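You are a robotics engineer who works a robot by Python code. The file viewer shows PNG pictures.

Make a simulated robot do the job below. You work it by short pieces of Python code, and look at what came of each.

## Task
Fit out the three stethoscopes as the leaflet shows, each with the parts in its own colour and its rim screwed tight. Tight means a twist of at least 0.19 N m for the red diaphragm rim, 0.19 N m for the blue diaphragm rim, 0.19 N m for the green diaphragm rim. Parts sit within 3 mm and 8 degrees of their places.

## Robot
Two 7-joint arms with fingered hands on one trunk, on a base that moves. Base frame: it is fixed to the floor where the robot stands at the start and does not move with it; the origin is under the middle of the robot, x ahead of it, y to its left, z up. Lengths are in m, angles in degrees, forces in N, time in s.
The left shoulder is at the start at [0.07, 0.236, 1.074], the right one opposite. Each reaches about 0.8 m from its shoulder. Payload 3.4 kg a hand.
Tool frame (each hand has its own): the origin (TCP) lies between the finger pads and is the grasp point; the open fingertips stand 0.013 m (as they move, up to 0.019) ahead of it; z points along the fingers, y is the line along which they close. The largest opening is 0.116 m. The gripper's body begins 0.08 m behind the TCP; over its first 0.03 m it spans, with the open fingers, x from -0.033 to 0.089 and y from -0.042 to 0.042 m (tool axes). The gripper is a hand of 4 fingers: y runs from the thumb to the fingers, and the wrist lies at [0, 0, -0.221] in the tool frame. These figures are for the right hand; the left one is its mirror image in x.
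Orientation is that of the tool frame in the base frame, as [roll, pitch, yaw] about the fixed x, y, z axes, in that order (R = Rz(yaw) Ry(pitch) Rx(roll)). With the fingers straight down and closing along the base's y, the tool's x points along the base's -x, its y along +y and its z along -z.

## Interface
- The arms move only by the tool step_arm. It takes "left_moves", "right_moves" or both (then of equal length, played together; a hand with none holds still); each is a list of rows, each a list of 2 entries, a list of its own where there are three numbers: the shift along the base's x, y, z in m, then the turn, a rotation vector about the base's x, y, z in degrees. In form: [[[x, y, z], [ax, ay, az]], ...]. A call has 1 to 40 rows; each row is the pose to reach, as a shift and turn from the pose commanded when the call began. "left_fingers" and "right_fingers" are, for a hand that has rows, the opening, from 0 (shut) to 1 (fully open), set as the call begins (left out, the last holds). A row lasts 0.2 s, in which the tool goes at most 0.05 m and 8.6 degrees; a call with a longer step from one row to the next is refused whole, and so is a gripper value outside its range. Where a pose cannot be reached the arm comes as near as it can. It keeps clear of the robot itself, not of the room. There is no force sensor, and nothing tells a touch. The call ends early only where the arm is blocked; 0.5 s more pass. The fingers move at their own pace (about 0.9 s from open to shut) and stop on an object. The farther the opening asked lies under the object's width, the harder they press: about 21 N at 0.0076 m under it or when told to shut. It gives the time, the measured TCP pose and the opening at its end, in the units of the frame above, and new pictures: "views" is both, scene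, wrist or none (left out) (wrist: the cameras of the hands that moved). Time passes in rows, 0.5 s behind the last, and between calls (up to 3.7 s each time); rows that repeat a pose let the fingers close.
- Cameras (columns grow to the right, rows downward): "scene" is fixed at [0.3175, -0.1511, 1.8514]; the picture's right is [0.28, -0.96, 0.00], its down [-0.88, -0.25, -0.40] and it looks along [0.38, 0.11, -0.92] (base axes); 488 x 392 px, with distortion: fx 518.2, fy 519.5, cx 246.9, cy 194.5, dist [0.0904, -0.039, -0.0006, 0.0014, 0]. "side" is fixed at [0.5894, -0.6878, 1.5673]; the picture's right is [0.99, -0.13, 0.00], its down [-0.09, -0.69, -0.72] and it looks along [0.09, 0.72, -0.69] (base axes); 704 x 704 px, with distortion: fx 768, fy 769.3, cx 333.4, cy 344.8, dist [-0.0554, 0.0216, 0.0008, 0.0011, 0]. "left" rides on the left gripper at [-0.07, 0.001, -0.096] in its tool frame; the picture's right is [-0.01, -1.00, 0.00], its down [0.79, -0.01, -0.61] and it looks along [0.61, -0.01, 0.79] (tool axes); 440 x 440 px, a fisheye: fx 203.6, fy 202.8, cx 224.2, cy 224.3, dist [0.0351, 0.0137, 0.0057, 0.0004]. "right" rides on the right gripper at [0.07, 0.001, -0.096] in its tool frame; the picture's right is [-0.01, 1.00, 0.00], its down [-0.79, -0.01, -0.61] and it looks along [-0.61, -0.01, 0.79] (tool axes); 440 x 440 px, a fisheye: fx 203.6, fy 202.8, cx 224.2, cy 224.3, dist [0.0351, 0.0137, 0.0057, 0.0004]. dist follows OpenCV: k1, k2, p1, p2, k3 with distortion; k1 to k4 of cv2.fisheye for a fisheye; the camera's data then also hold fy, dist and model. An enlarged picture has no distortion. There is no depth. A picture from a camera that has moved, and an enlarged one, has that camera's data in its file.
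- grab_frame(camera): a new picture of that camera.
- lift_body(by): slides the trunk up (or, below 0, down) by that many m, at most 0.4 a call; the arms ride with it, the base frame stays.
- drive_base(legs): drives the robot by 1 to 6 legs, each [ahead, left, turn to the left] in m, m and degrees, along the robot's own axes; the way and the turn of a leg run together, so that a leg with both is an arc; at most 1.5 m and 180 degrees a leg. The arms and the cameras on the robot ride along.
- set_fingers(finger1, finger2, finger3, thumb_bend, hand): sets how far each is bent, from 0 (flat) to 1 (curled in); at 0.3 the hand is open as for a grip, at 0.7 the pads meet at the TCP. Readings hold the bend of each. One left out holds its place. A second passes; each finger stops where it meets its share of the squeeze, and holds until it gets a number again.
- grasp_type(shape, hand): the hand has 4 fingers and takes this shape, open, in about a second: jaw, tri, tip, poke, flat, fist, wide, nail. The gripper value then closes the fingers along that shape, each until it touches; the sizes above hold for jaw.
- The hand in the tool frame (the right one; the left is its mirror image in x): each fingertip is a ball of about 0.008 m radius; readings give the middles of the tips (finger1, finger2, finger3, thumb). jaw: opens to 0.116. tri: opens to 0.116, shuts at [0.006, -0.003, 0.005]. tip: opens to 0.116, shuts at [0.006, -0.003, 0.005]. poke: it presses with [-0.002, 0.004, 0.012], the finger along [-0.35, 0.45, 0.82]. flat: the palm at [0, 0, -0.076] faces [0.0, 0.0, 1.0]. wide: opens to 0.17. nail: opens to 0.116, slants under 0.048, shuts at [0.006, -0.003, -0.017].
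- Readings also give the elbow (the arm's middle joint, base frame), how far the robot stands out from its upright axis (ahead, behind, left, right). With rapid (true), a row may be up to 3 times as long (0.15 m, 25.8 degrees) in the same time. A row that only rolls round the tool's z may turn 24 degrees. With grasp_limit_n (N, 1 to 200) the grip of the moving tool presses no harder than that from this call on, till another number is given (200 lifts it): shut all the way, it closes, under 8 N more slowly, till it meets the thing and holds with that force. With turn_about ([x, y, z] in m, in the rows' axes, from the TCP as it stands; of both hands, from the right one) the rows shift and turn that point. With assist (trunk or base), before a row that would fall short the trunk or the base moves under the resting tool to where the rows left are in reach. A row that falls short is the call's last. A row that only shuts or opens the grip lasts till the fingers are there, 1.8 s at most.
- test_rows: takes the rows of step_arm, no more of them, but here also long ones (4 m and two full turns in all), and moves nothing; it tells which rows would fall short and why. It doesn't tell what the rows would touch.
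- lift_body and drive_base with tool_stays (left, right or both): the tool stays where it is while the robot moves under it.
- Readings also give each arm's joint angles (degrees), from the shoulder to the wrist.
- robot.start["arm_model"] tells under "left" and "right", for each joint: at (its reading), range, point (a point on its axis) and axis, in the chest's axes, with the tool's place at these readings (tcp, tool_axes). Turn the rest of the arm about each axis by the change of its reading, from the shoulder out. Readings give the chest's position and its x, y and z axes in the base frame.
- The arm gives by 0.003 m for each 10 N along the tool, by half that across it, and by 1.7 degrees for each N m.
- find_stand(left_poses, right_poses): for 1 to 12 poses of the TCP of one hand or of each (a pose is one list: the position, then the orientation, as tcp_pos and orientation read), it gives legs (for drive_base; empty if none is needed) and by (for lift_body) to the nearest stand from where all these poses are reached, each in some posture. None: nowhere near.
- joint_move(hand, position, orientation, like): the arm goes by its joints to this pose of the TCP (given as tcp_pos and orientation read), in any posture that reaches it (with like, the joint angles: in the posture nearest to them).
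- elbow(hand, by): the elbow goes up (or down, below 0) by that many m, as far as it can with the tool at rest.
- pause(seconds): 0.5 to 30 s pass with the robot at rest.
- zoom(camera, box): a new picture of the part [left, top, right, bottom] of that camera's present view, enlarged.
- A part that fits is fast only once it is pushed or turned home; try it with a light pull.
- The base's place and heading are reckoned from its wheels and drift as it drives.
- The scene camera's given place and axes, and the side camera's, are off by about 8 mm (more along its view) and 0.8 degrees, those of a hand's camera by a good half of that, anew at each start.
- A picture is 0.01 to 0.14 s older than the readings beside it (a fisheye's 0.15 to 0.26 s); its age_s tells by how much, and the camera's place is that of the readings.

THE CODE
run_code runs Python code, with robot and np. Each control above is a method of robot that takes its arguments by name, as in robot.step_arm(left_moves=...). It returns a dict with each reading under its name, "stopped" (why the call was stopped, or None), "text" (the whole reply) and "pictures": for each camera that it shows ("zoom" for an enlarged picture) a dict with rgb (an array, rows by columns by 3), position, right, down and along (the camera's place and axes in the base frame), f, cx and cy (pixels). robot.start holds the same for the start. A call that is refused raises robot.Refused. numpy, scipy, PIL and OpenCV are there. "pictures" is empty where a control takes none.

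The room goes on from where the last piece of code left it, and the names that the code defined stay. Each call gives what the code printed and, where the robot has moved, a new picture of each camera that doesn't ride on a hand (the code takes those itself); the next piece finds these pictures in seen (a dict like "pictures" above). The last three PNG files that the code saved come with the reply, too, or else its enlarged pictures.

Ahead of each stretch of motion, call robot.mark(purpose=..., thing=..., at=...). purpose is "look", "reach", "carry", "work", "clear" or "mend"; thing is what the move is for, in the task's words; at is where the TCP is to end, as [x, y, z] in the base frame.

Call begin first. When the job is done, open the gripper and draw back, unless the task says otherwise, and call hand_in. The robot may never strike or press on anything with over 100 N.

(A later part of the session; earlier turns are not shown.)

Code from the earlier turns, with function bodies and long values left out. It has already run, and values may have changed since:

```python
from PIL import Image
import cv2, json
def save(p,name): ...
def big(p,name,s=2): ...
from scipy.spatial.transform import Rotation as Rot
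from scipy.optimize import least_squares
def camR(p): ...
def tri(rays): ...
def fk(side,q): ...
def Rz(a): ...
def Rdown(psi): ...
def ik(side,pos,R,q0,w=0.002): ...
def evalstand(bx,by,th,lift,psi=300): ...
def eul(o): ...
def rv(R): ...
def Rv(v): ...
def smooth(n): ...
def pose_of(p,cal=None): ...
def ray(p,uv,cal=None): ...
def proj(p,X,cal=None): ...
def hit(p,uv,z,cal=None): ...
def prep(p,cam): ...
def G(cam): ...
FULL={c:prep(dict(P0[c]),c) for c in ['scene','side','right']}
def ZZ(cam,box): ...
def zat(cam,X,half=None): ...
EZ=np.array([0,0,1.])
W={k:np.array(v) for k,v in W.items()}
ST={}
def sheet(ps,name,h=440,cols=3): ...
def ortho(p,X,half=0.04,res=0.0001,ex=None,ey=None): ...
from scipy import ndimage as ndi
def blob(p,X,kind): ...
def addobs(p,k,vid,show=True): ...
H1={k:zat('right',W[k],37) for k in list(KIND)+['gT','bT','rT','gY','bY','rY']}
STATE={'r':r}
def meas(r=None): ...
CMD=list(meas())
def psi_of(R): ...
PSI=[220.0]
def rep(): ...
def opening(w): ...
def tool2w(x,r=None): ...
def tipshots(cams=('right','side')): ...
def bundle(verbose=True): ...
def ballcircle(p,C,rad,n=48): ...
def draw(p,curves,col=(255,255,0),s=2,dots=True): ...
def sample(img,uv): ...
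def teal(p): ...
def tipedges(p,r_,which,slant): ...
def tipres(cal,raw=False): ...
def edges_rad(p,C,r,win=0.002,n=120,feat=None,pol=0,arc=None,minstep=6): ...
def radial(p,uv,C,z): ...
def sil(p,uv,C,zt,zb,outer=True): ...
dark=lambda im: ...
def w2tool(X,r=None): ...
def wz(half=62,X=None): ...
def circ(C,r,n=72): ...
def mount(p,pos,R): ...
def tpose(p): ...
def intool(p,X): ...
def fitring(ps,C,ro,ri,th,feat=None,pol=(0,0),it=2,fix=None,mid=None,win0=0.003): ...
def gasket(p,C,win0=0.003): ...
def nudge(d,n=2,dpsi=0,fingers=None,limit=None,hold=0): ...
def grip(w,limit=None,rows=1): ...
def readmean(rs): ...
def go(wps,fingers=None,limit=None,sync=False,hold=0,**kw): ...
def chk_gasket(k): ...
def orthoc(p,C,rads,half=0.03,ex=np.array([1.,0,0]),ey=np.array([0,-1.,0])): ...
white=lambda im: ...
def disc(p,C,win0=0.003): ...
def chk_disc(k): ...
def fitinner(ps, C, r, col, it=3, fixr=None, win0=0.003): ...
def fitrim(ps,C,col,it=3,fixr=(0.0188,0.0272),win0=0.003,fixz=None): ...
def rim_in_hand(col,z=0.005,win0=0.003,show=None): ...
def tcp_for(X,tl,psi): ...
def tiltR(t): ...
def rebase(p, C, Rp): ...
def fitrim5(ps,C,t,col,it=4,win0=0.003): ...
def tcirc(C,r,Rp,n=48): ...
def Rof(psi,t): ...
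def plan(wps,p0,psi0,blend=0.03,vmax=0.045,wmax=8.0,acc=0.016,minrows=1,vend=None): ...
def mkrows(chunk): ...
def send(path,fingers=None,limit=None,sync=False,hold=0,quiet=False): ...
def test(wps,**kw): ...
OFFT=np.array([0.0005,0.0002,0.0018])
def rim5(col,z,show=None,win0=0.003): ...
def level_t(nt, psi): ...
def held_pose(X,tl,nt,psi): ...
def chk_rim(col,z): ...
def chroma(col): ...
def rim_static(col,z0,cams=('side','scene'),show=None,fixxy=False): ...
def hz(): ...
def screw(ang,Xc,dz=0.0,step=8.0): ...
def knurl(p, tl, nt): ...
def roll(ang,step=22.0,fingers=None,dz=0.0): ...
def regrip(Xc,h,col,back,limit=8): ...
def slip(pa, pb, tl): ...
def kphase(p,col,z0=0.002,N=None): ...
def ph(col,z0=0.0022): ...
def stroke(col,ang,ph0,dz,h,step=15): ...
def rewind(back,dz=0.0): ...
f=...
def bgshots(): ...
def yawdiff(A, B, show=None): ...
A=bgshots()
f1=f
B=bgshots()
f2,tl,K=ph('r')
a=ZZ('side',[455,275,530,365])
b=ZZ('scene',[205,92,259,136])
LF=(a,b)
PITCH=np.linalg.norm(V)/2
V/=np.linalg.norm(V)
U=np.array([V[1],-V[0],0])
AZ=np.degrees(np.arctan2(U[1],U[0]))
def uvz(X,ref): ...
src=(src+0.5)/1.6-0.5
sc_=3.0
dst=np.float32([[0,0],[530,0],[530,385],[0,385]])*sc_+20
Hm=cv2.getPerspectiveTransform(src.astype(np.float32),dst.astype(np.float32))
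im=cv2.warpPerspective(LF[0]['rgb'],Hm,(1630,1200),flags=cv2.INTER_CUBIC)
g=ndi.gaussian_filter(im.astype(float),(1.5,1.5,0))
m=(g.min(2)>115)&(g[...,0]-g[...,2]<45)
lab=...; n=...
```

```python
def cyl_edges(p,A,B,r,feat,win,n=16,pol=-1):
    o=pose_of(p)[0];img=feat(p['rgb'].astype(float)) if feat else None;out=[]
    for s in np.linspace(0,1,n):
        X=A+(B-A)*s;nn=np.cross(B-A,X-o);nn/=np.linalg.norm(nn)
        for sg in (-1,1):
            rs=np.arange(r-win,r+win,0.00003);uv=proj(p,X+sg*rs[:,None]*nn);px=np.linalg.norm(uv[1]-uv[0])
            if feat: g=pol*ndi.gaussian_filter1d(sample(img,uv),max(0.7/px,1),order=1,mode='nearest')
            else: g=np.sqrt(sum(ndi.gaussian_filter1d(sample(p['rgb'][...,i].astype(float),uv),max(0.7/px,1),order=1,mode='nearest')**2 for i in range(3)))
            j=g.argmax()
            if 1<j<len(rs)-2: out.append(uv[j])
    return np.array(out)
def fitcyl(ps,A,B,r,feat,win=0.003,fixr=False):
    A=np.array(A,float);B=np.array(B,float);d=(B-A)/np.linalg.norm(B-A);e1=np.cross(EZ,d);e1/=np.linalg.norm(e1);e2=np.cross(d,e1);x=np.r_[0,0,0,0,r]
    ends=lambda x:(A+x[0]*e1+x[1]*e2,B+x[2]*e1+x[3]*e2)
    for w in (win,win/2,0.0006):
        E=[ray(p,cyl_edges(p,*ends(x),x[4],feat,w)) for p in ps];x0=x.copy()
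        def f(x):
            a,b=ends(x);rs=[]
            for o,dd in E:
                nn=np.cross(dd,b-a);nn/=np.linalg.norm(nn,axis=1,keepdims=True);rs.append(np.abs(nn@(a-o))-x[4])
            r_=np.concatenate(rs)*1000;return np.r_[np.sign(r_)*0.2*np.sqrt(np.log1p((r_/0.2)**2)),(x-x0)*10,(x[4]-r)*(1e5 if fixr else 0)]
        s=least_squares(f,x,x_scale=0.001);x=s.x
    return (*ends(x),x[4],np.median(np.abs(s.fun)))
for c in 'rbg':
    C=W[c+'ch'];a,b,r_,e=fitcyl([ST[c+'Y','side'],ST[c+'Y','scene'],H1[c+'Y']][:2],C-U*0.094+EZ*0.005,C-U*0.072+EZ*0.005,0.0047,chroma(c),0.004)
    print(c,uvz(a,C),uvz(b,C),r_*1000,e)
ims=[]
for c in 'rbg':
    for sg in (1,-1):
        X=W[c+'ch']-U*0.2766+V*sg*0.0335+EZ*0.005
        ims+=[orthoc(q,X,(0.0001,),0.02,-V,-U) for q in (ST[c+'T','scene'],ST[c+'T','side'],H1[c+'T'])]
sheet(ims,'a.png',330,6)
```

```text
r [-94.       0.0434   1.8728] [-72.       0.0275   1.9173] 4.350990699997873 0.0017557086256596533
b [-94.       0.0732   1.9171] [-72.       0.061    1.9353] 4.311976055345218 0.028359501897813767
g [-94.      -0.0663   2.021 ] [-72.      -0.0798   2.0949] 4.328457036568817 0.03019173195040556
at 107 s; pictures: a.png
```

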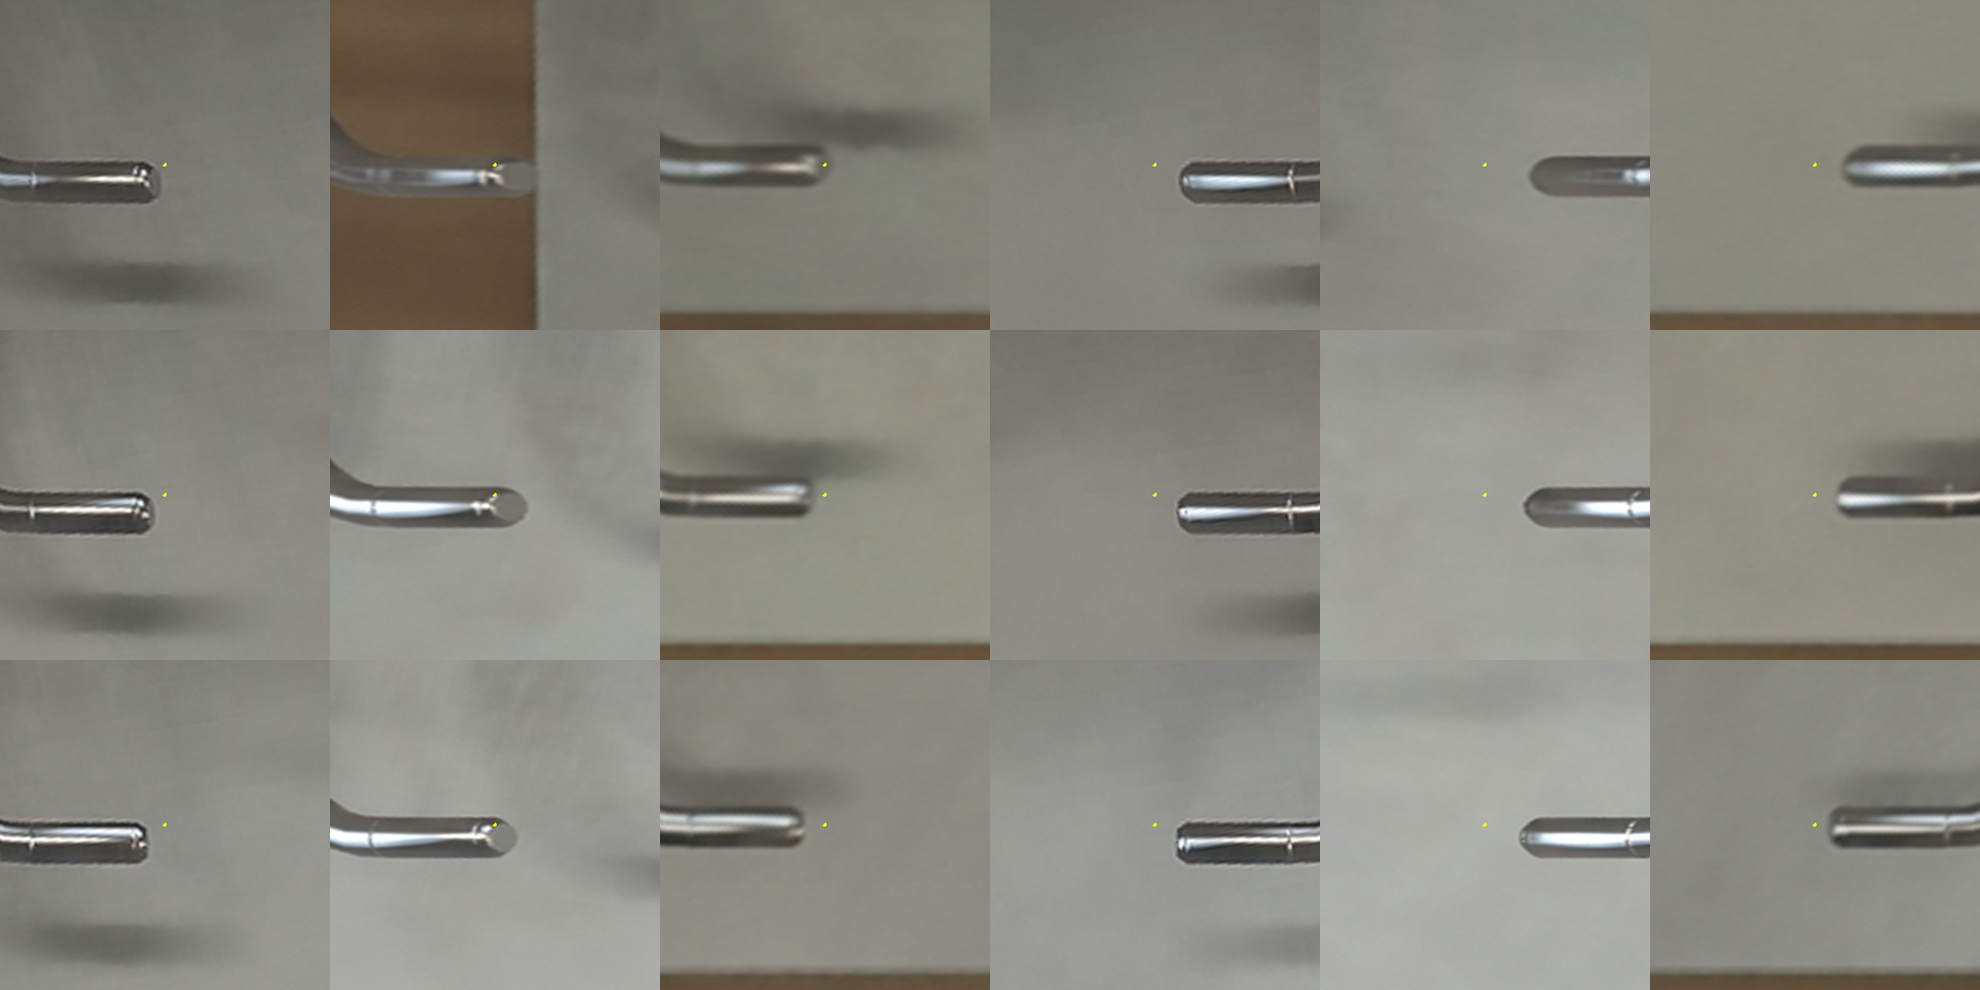

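```python
TUBEZ=0.0019
tg=W['rtag']+OFFT+[0,0,0.06]
robot.mark(purpose='reach',thing='red name tag',at=(W['rtag']+[0,0,-0.003]).tolist())
wps=[(CMD[0]+[0,0,0.04],PSI[0]+5),([0.70,-0.19,0.918],410),(tg,420.3)]
if test(wps):
    go(wps)
    r=robot.grasp_type(shape='nail',hand='right');STATE['r']=r;rep();print(r['right_fingertips'],r['right_bend'])
    big(G('right'),'a.png',2);save(zat('side',meas()[0]+[0,0,0.02],90),'b.png')
```

```text
20 every row is in reach
t 112.2 tcp [ 0.6825 -0.2407  0.8999] err mm [ 0.5 -1.8 -3.1] rot [-0.29 -0.3  -0.3 ] w 0.0538 q [  37.  129.  -82.  121.  -78.   45. -119.] elb [ 0.48 -0.32  1.33]
t 113.1 tcp [ 0.6816 -0.2393  0.901 ] err mm [-0.4 -0.4 -2. ] rot [-0.29 -0.3  -0.3 ] w 0.1155 q [  37.  129.  -82.  122.  -78.   45. -119.] elb [ 0.48 -0.32  1.33]
[[0.0189, 0.0647, 0.0047], [-0.019, 0.065, 0.0049], [-0.0194, -0.0645, 0.0055], [0.0185, -0.066, 0.0051]] [0.31, 0.31, 0.31, 0.29]
at 113 s; pictures: scene, side, a.png, b.png
```

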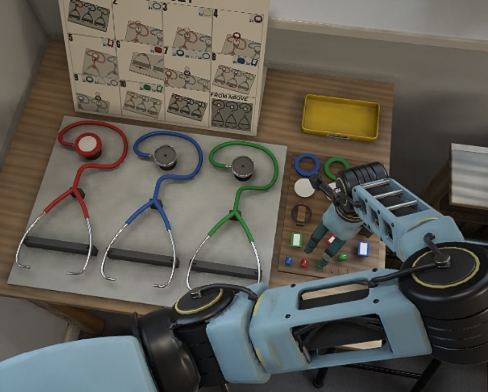

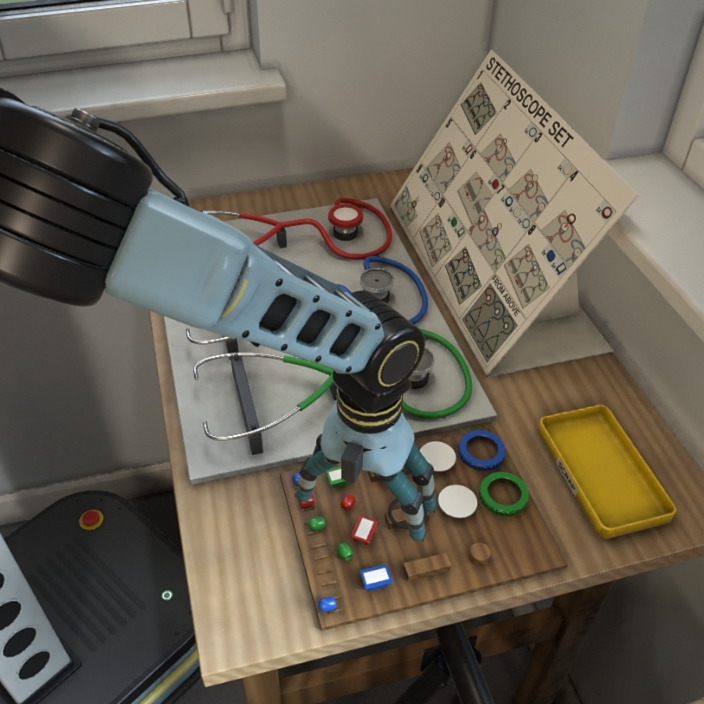

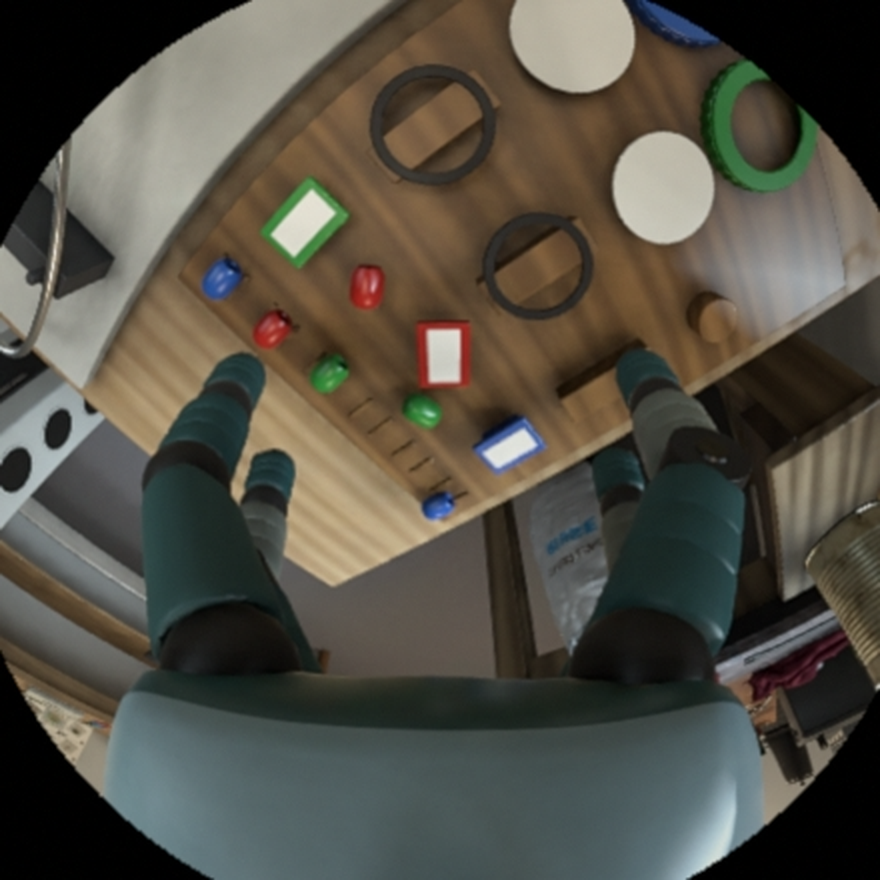

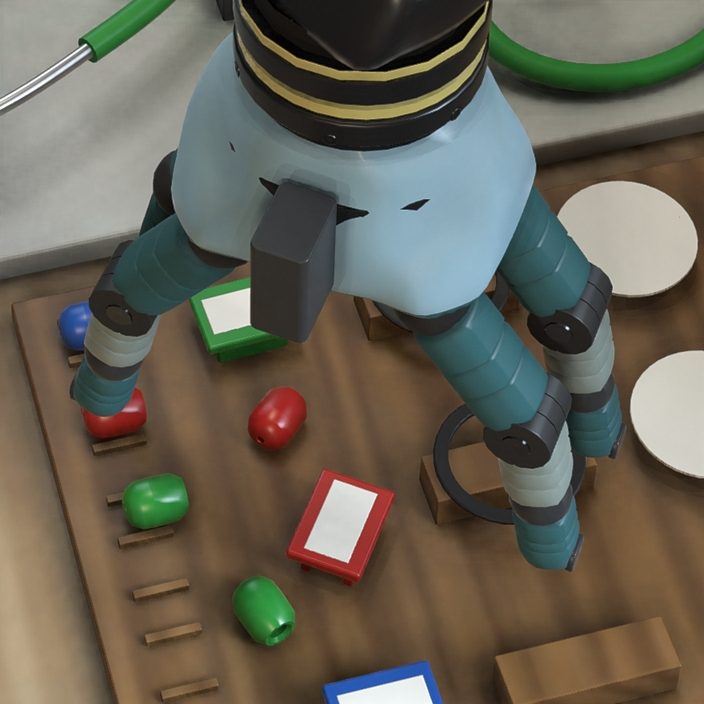

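```python
H5={k:zat('right',W[k],45) for k in ['rtag','gtag','btag','disc1','disc2']}
for k in H5: addobs(H5[k],k,'h5')
ET0={'b1':(222,278),'r1':(272,329),'g1':(329,373),'r2':(367,286),'g2':(423,411),'b2':(438,506)}
pf=G('right');ET={k:hit(pf,np.array(v)/2,0.8345)[0] for k,v in ET0.items()};print(ET)
H5e={k:zat('right',X,37) for k,X in ET.items()}
sheet([H5['rtag']]+list(H5e.values()),'a.png',440,4)
go([(CMD[0]+[0,0,-0.015],PSI[0])],fingers=opening(0.031),minrows=3,hold=1)
print(np.array(STATE['r']['right_fingertips'])*1000,STATE['r']['right_bend'])
big(G('right'),'b.png',2);save(zat('side',meas()[0]+[0,0,0.02],80),'c.png')
```

```text
h5 rtag [ 0.681  -0.2406  0.8412] size mm [13.03 24.11] ang 60.1
h5 gtag [ 0.665  -0.1641  0.8412] size mm [13.09 24.12] ang 9.5
h5 btag [ 0.6837 -0.2991  0.8412] size mm [13.22 24.17] ang 7.2
h5 disc1 [ 0.7836 -0.1532  0.8406] size mm [43.62 43.78] ang 159.6
h5 disc2 [ 0.7919 -0.2188  0.8406] size mm [43.58 43.82] ang 133.7
{'b1': array([ 0.6193, -0.1591,  0.8345]), 'r1': array([ 0.6227, -0.1908,  0.8345]), 'g1': array([ 0.631 , -0.2225,  0.8345]), 'r2': array([ 0.6694, -0.1994,  0.8345]), 'g2': array([ 0.6566, -0.2622,  0.8345]), 'b2': array([ 0.6296, -0.3201,  0.8345])}
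t 114.5 tcp [ 0.6797 -0.2384  0.8855] err mm [-2.3  0.5 -2.5] rot [-0.29 -0.3  -0.3 ] w 0.0383 q [  36.  126.  -83.  120.  -80.   43. -118.] elb [ 0.48 -0.32  1.33]
[[ 19.5  24.8 -15.5]
 [-19.1  26.4 -16.2]
 [-19.3 -25.3 -16.4]
 [ 18.5 -26.2 -15.5]] [0.61, 0.6, 0.61, 0.48]
at 115 s; pictures: scene, side, a.png, b.png, c.png
```

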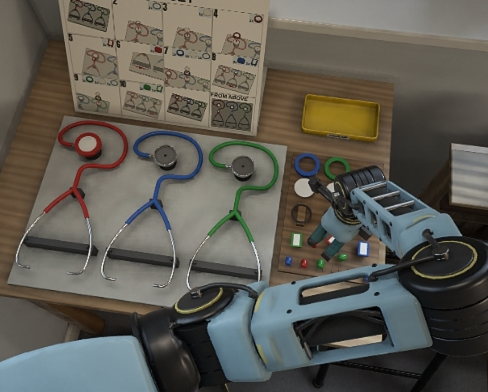

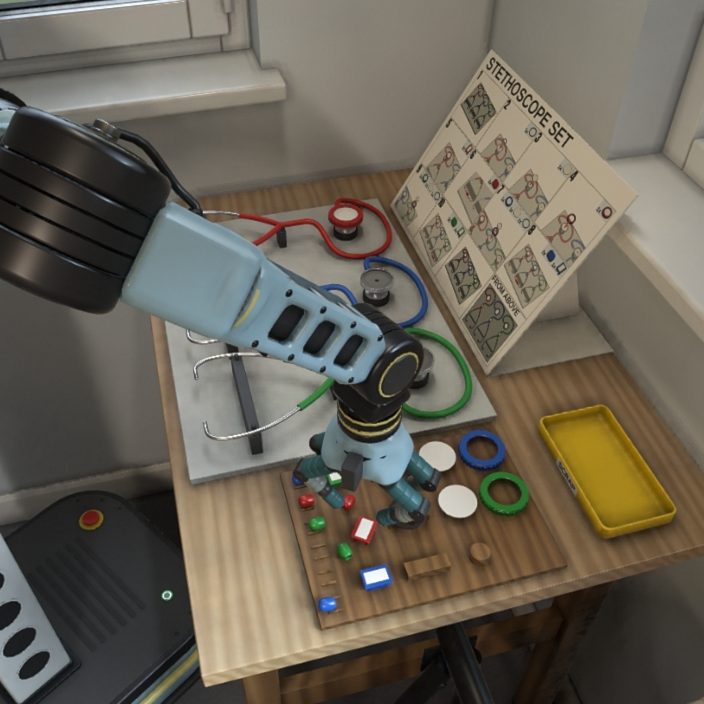

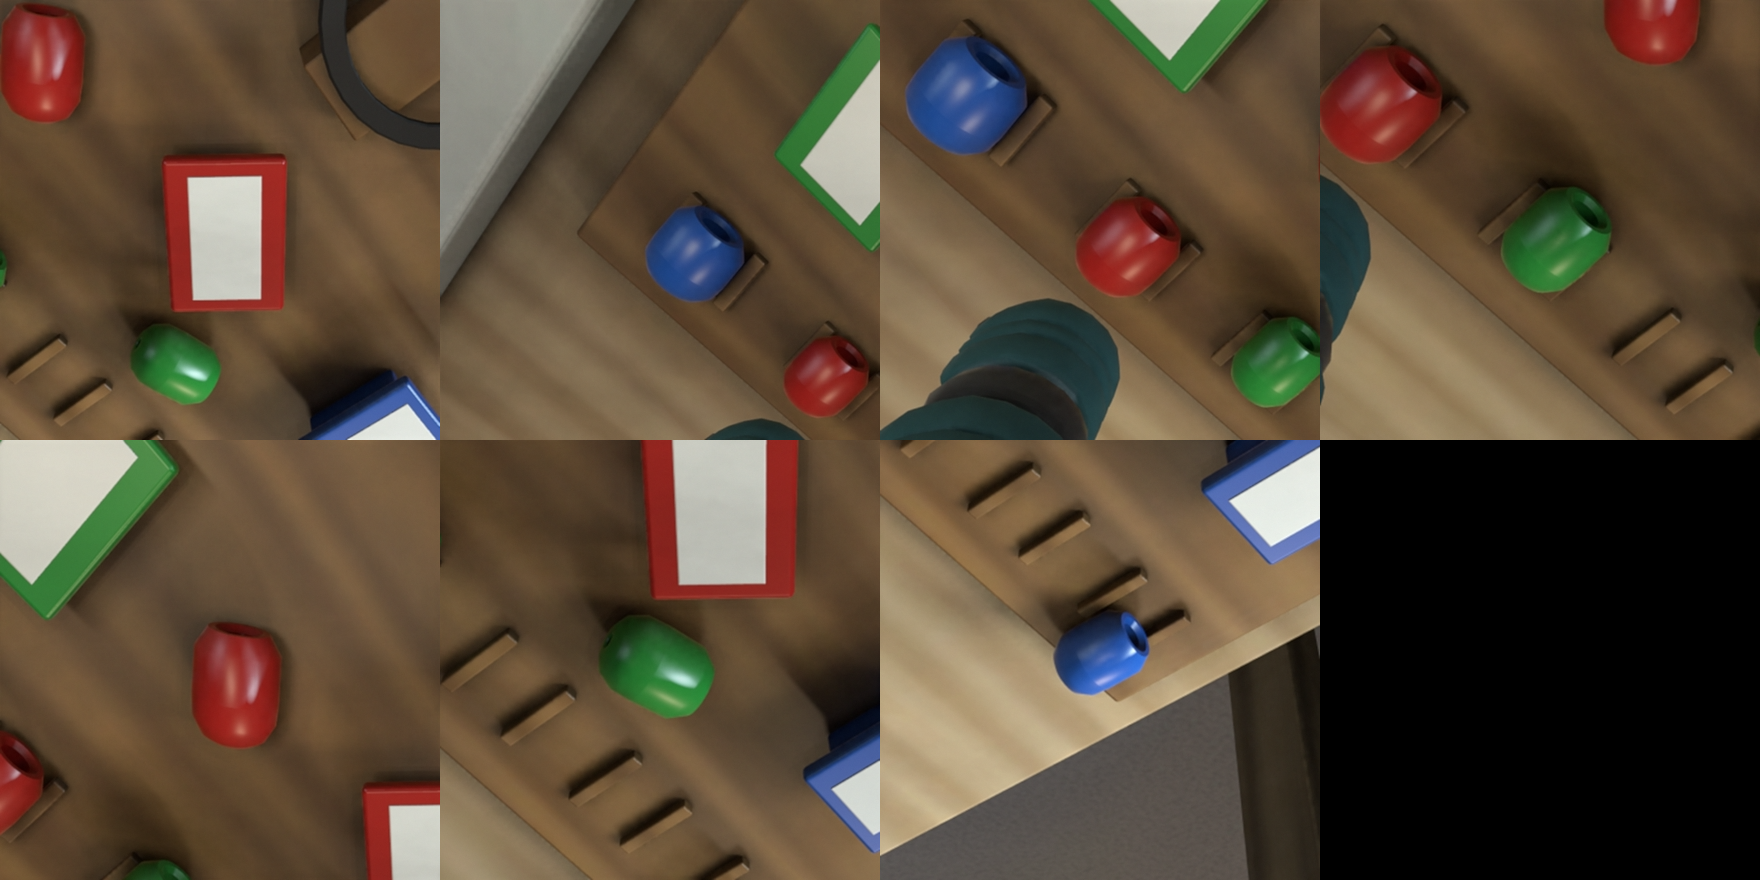

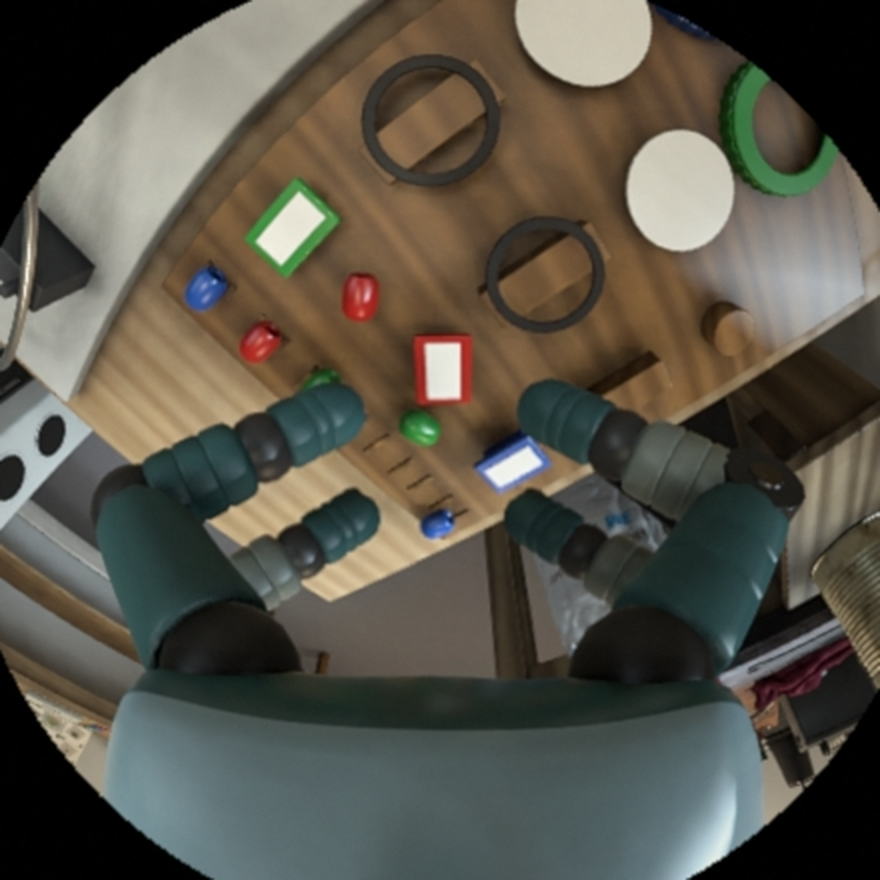

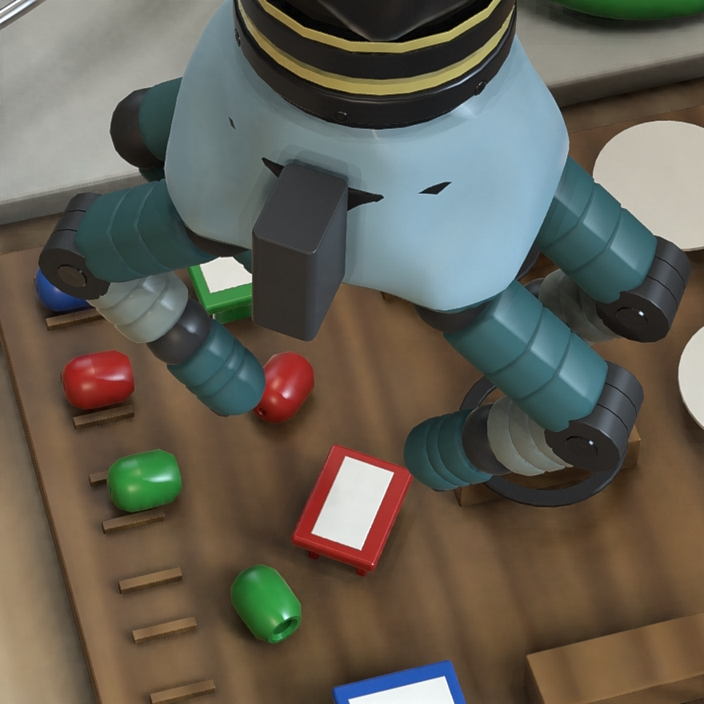

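```python
bundle()
pf=G('right');t,R=tpose(pf)
def onplane_tool(p,uv,x):
    t,R=tpose(p);o,d=ray(p,uv);o=(o-t)@R;d=d@R;return o+d*((x-o[0])/d[:,0])[:,None]
ims=[]
for x in (0.019,-0.019):
    q=zat('right',t+R@np.array([x,0.033,-0.02]),45);im,_=ortho(q,t+R@np.array([x,0.035,-0.02]),0.025,0.0001,R[:,1],R[:,2]);ims.append(im);ims.append(q['rgb'])
sheet(ims,'a.png',600,2)
print(onplane_tool(pf,np.array([[263,446],[330,415],[618,445],[552,410]])/2,0.019)*1000)
a=zat('side',W['rtag'],30);b=zat('side',W['btag'],30);c=zat('right',W['btag'],30);d=zat('right',W['gtag'],30)
sheet([a,b,c,d],'b.png',700,2);TG=(a,b)
```

```text
res h1 btag 0.32
cost 54.75471263659877 442
scene [ 1.43 -1.34 -3.55] [-0.5   0.26 -0.03] sd [2.34 4.15 0.7 ]
side [-1.12  5.7  -5.64] [-0.19  0.05  0.14] sd [0.84 0.83 0.47]
right [ 1.8   0.29 -0.95] [ 0.23  0.15 -0.06] sd [0.25 0.23 0.24]
h1 [0.19 0.25 0.33] [ 0.02 -0.1  -0.03]
h2 [-0.45  0.09  1.13] [ 0.05  0.03 -0.06]
h3 [ 0.72  1.11 -0.46] [-0.02 -0.01  0.06]
h4 [-0.17 -0.26 -0.15] [-0.01  0.01  0.  ]
h5 [ 0.13 -0.33 -0.03] [-0.01 -0.06 -0.03]
{'gch': array([ 0.7838, -0.015 ,  0.8655]), 'bch': array([0.7624, 0.1513, 0.8655]), 'rch': array([0.741 , 0.3175, 0.8655]), 'disc1': array([ 0.7831, -0.1522,  0.841 ]), 'disc2': array([ 0.7915, -0.2177,  0.841 ]), 'disc3': array([ 0.8   , -0.2831,  0.841 ]), 'btag': array([ 0.684 , -0.2979,  0.842 ]), 'rtag': array([ 0.6811, -0.2398,  0.842 ]), 'gtag': array([ 0.6648, -0.1636,  0.842 ])} sd z [0.4268 0.3463 0.3342]
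[[ 19.     -39.4154 -28.9348]
 [ 19.     -26.4102 -16.6622]
 [ 19.      39.1204 -29.5233]
 [ 19.      26.9777 -15.22  ]]
at 115 s; pictures: a.png, b.png
```

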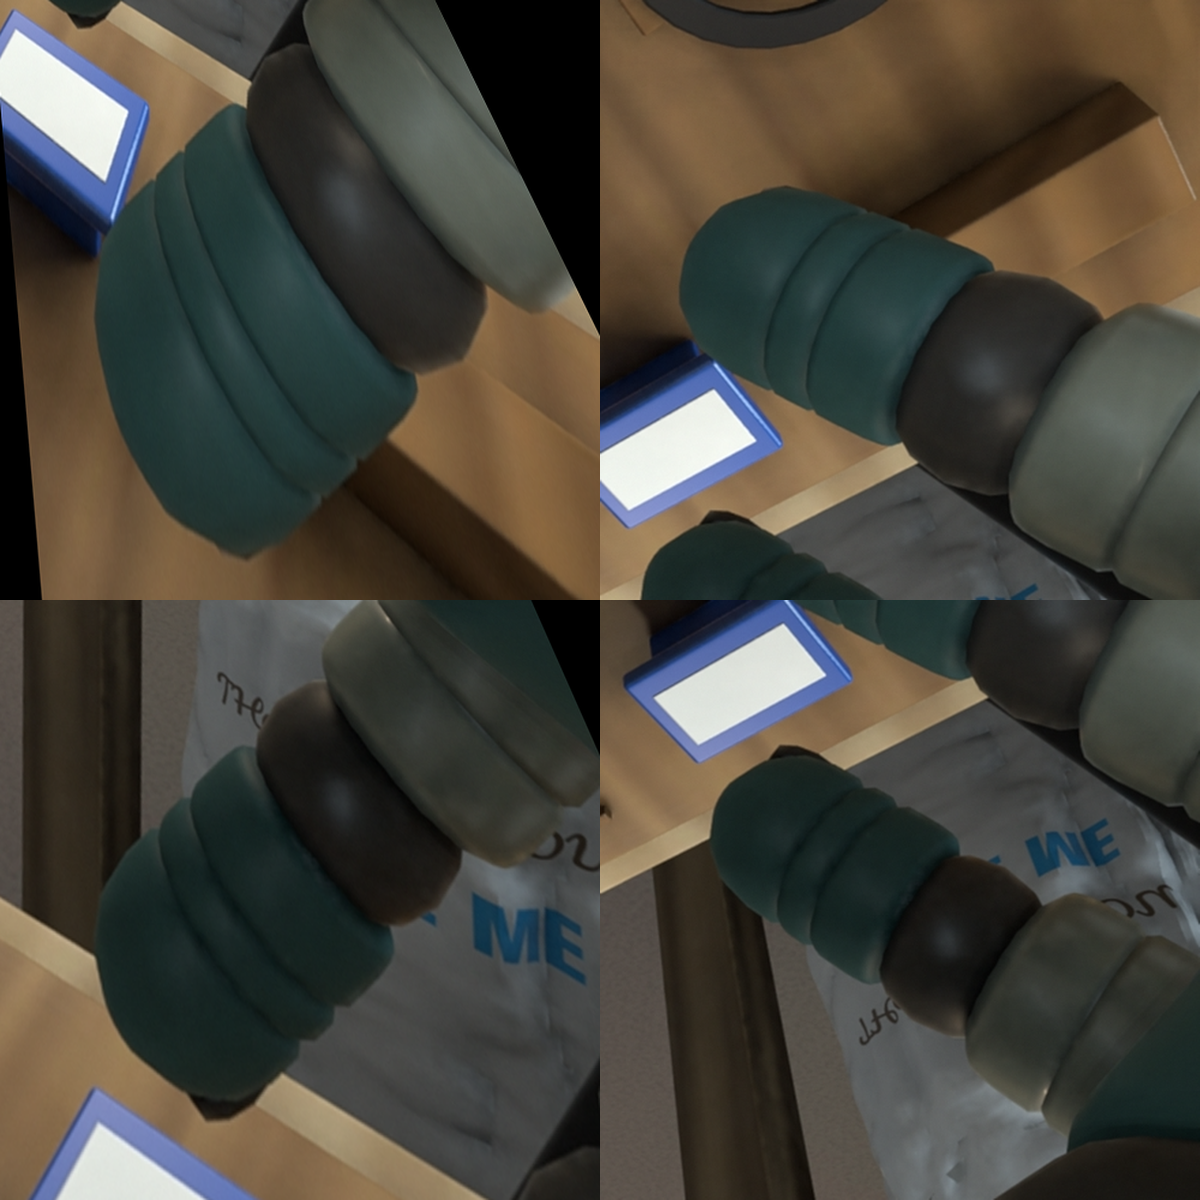

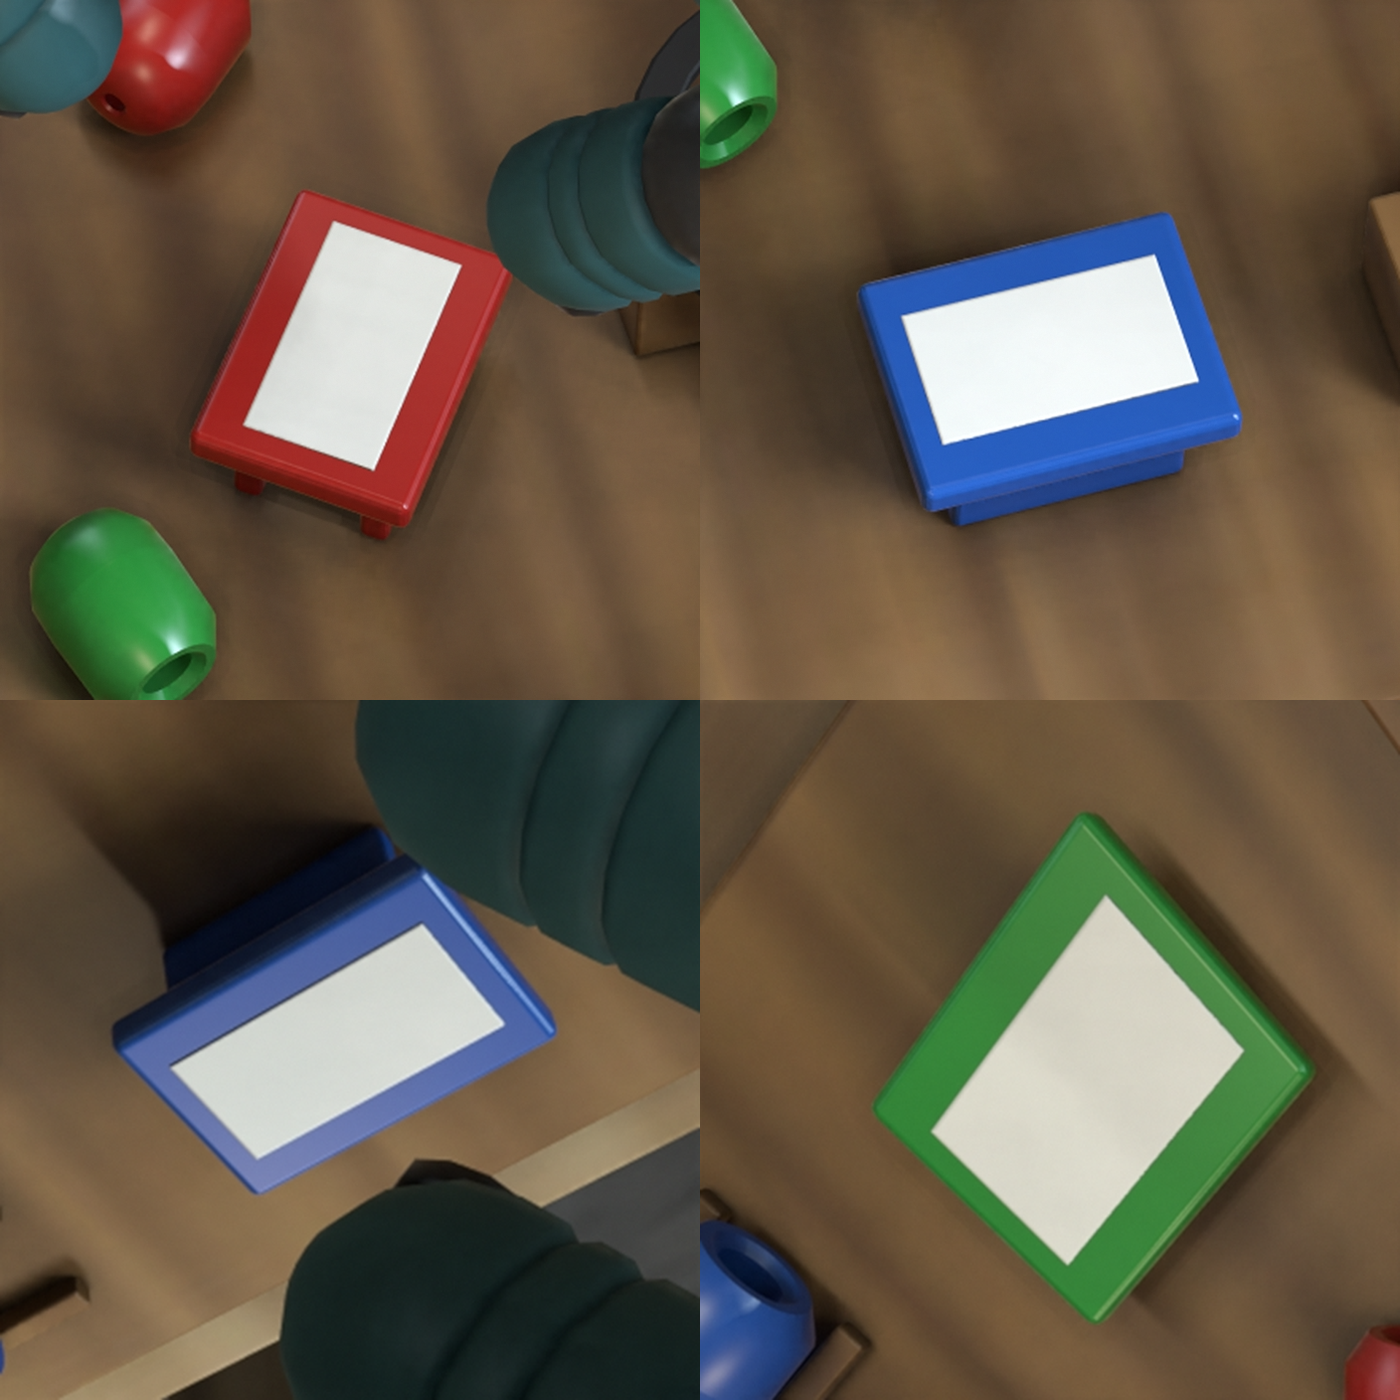

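```python
V=(W['rch']-W['gch']);V[2]=0;V/=np.linalg.norm(V);U=np.array([V[1],-V[0],0]);AZ=np.degrees(np.arctan2(U[1],U[0]));print(AZ)
def tiltb(psi,beta): return beta*np.array([np.sin(np.radians(psi)),-np.cos(np.radians(psi))])
def pinch_pose(X,psi,beta,P):
    t=tiltb(psi,beta); return (np.array(X)-Rof(psi,t)@np.array(P),psi,t)
def label(p,X,col=None,it=3):
    # corners of the white label by line fits in a level view at height X[2]; returns their pixels
    C,a,w,ang=blob(p,X,'tag'); ex=np.array([np.cos(np.radians(ang)),np.sin(np.radians(ang)),0]);ey=np.cross(EZ,ex)
    g=p['rgb'].astype(float).min(2);L_=[]
    for n,d,hn,hd in [(ex,ey,0.012,0.0065),(ey,ex,0.0065,0.012),(-ex,ey,0.012,0.0065),(-ey,ex,0.0065,0.012)]:
        ss=np.linspace(-0.9,0.9,40)*hd;rs=np.arange(hn-0.0018,hn+0.0018,0.00002)
        uv=proj(p,(C+ss[:,None,None]*d+rs[None,:,None]*n).reshape(-1,3)).reshape(40,-1,2);gg=-ndi.gaussian_filter1d(sample(g,uv),5,axis=1,order=1,mode='nearest')
        j=gg.argmax(1);ok=gg.max(1)>0.5*np.percentile(gg.max(1),80);L_.append(uv[np.arange(40),j][ok])
    return C,ang,L_
def fittag(ps,X,free_tilt=False,zfix=None):
    Ls=[label(p,X) for p in ps];C,ang,_=Ls[0];x0=np.r_[C,np.radians(ang)*0.02,0,0]
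    def f(x):
        R=Rot.from_rotvec(np.r_[x[4:6]/0.02,0]).as_matrix()@Rz(np.degrees(x[3]/0.02));rs=[]
        for p,(c,a,L_) in zip(ps,Ls):
            fl=-1 if abs(a-ang)>90 else 1
            for uv,(ax,sg,h) in zip(L_,[(0,1,0.012),(1,1,0.0065),(0,-1,0.012),(1,-1,0.0065)]):
                o,d=ray(p,uv);o=(o-x[:3])@R;d=d@R;q=o+d*(-o[2]/d[:,2])[:,None];rs.append(fl*sg*q[:,ax]-h-x[6])
        r_=np.concatenate(rs)*1000
        return np.r_[np.sign(r_)*0.1*np.sqrt(np.log1p((r_/0.1)**2)),x[4:6]*(30 if free_tilt else 1e5),(x[2]-zfix)*1e5 if zfix else 0,x[6]*3e3]
    s=least_squares(f,np.r_[x0,0],x_scale=0.001);x=s.x
    return x[:3],np.degrees(x[3]/0.02),np.degrees(x[4:6]/0.02),np.median(np.abs(s.fun))
print(fittag([ST['rtag','side'],ST['rtag','scene']],W['rtag']))
OFFT=np.array([0.0012,0.0003,0.0020])
PN=np.array([0.019,0,-0.0165+0.0073])
w1=pinch_pose(W['rtag']+OFFT+[0,0,0.009],420.3,-10,PN)
if test([w1]):
    go([w1],fingers=opening(0.012),vend=0.007)
    print(np.array(STATE['r']['right_fingertips'])*1000)
    p=zat('right',W['rtag']+[0,0,0.006],62);print(fittag([p],W['rtag']),fittag([p],W['rtag'],zfix=W['rtag'][2]))
    big(p,'a.png',2);save(zat('side',W['rtag']+[0,0,0.01],45),'b.png')
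```

```text
7.343546002672451
(array([ 0.681 , -0.2398,  0.8419]), np.float64(60.36551207714162), array([-0., -0.]), np.float64(0.016223534242693384))
3 every row is in reach
t 116.1 tcp [ 0.6733 -0.257   0.8443] err mm [ 1.1  0.2 -2.9] rot [-0.11 -0.39 -0.33] w 0.0115 q [  29.  117.  -81.  116.  -90.   47. -108.] elb [ 0.52 -0.31  1.3 ]
[[ 19.1  14.  -18.1]
 [-19.2  14.1 -18. ]
 [-19.  -13.7 -18.2]
 [ 18.7 -13.9 -17.2]]
(array([ 0.683 , -0.2407,  0.8421]), np.float64(60.396381634799404), array([-0.,  0.]), np.float64(0.010146047847265617)) (array([ 0.6829, -0.2407,  0.842 ]), np.float64(60.392578114926884), array([-0.0001,  0.    ]), np.float64(0.01147579304248829))
at 116 s; pictures: scene, side, a.png, b.png
```

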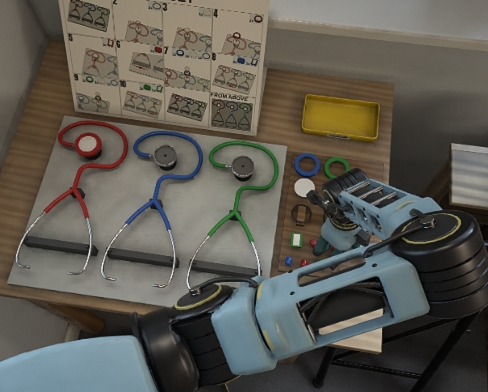

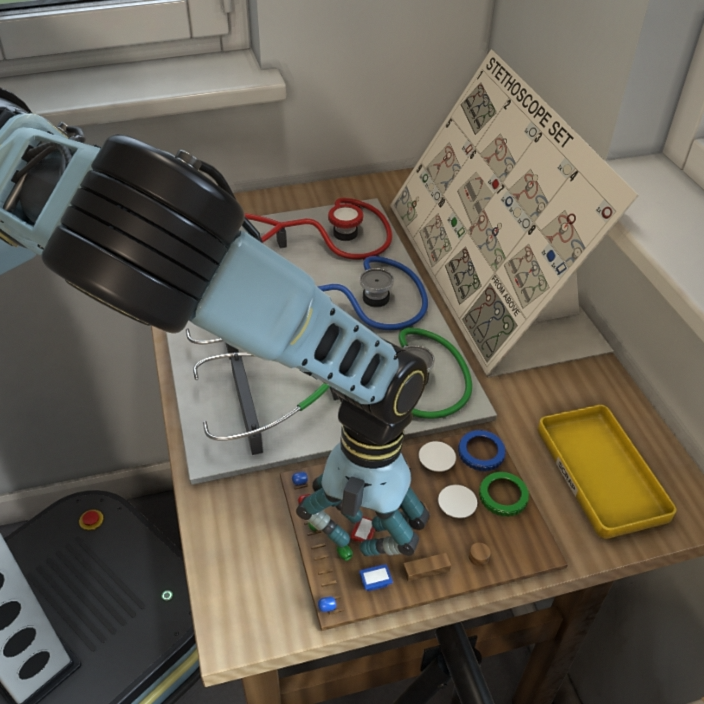

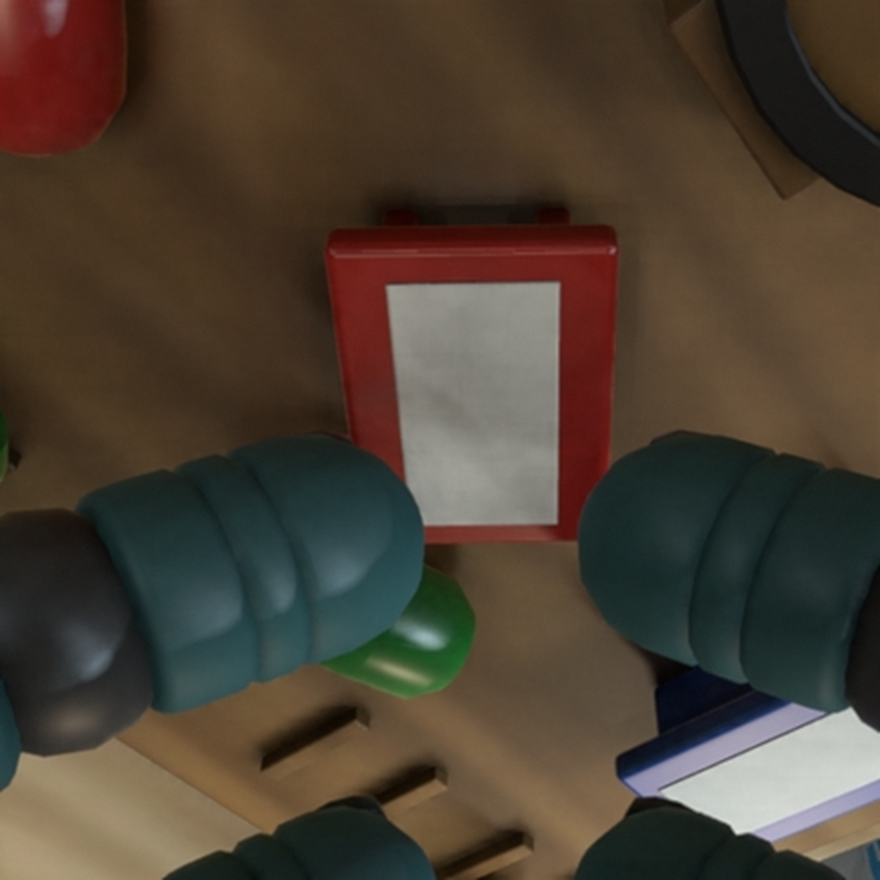

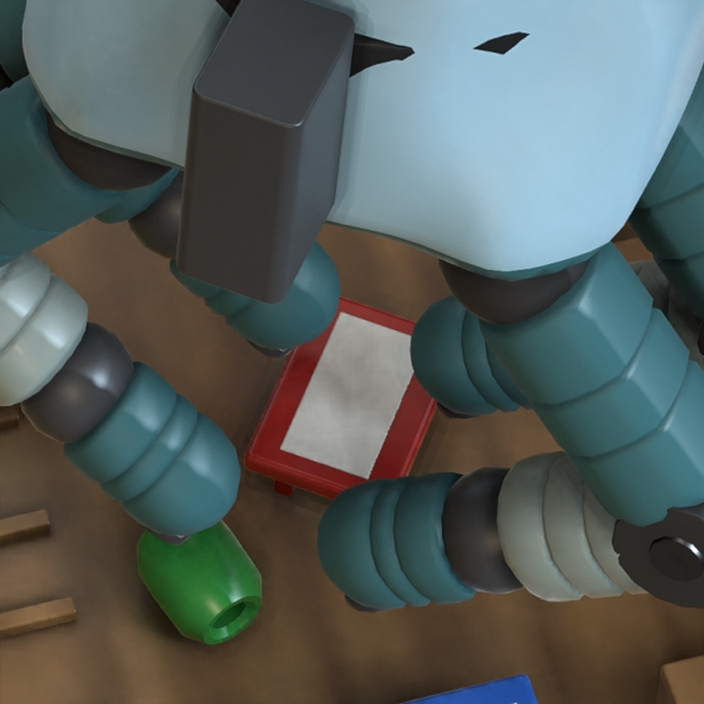

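```python
def fitballs(p,guess,slant=0.9):
    # centres (tool frame) of the two front fingertips from their outlines; x is fixed by the finger's plane
    t,R=tpose(p);tl_=teal(p);out=[]
    for g_ in guess:
        c=np.array(g_,float);sy=np.sign(c[1]);dist=R@np.array([0,-sy*np.sin(slant),np.cos(slant)])
        for w in (0.003,0.0012):
            C=t+R@c;X,N=ballcircle(p,C,0.008,90);E=[]
            for n in N[N@dist>0.1]:
                ts=np.arange(0.008-w,0.008+w,0.00003);uv=proj(p,C+ts[:,None]*n);gg=-ndi.gaussian_filter1d(sample(tl_,uv),4,order=1,mode='nearest');j=gg.argmax()
                if 1<j<len(ts)-2: E.append(uv[j])
            o,d=ray(p,np.array(E))
            s=least_squares(lambda x:(np.linalg.norm(np.cross(t+R@np.r_[c[0],x]-o,d),axis=1)-0.0078)*1000,c[1:],loss='cauchy',f_scale=0.2,x_scale=0.001);c[1:]=s.x
        out.append(c)
    return np.array(out)
Bc=fitballs(p,[[0.019,0.014,-0.018],[0.019,-0.014,-0.018]]);print(Bc*1000)
Ct,ang,_,e=fittag([p],W['rtag']);tl=intool(p,Ct);print('tag in tool',tl*1000,'yaw rel',ang-psi_of(tpose(p)[1]))
t,R=tpose(p);print('tag minus pinch middle, world',(Ct-(t+R@Bc.mean(0)))*1000)
Image.fromarray(draw(p,[ballcircle(p,t+R@c,0.0078)[0] for c in Bc])).save('a.png')
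```

```text
[[ 19.      13.5469 -18.1173]
 [ 19.     -12.956  -17.8562]]
tag in tool [20.6517 -1.6479 -0.8232] yaw rel 0.41675979190934953
tag minus pinch middle, world [ -2.2704  -0.231  -17.2012]
at 116 s; pictures: a.png
```

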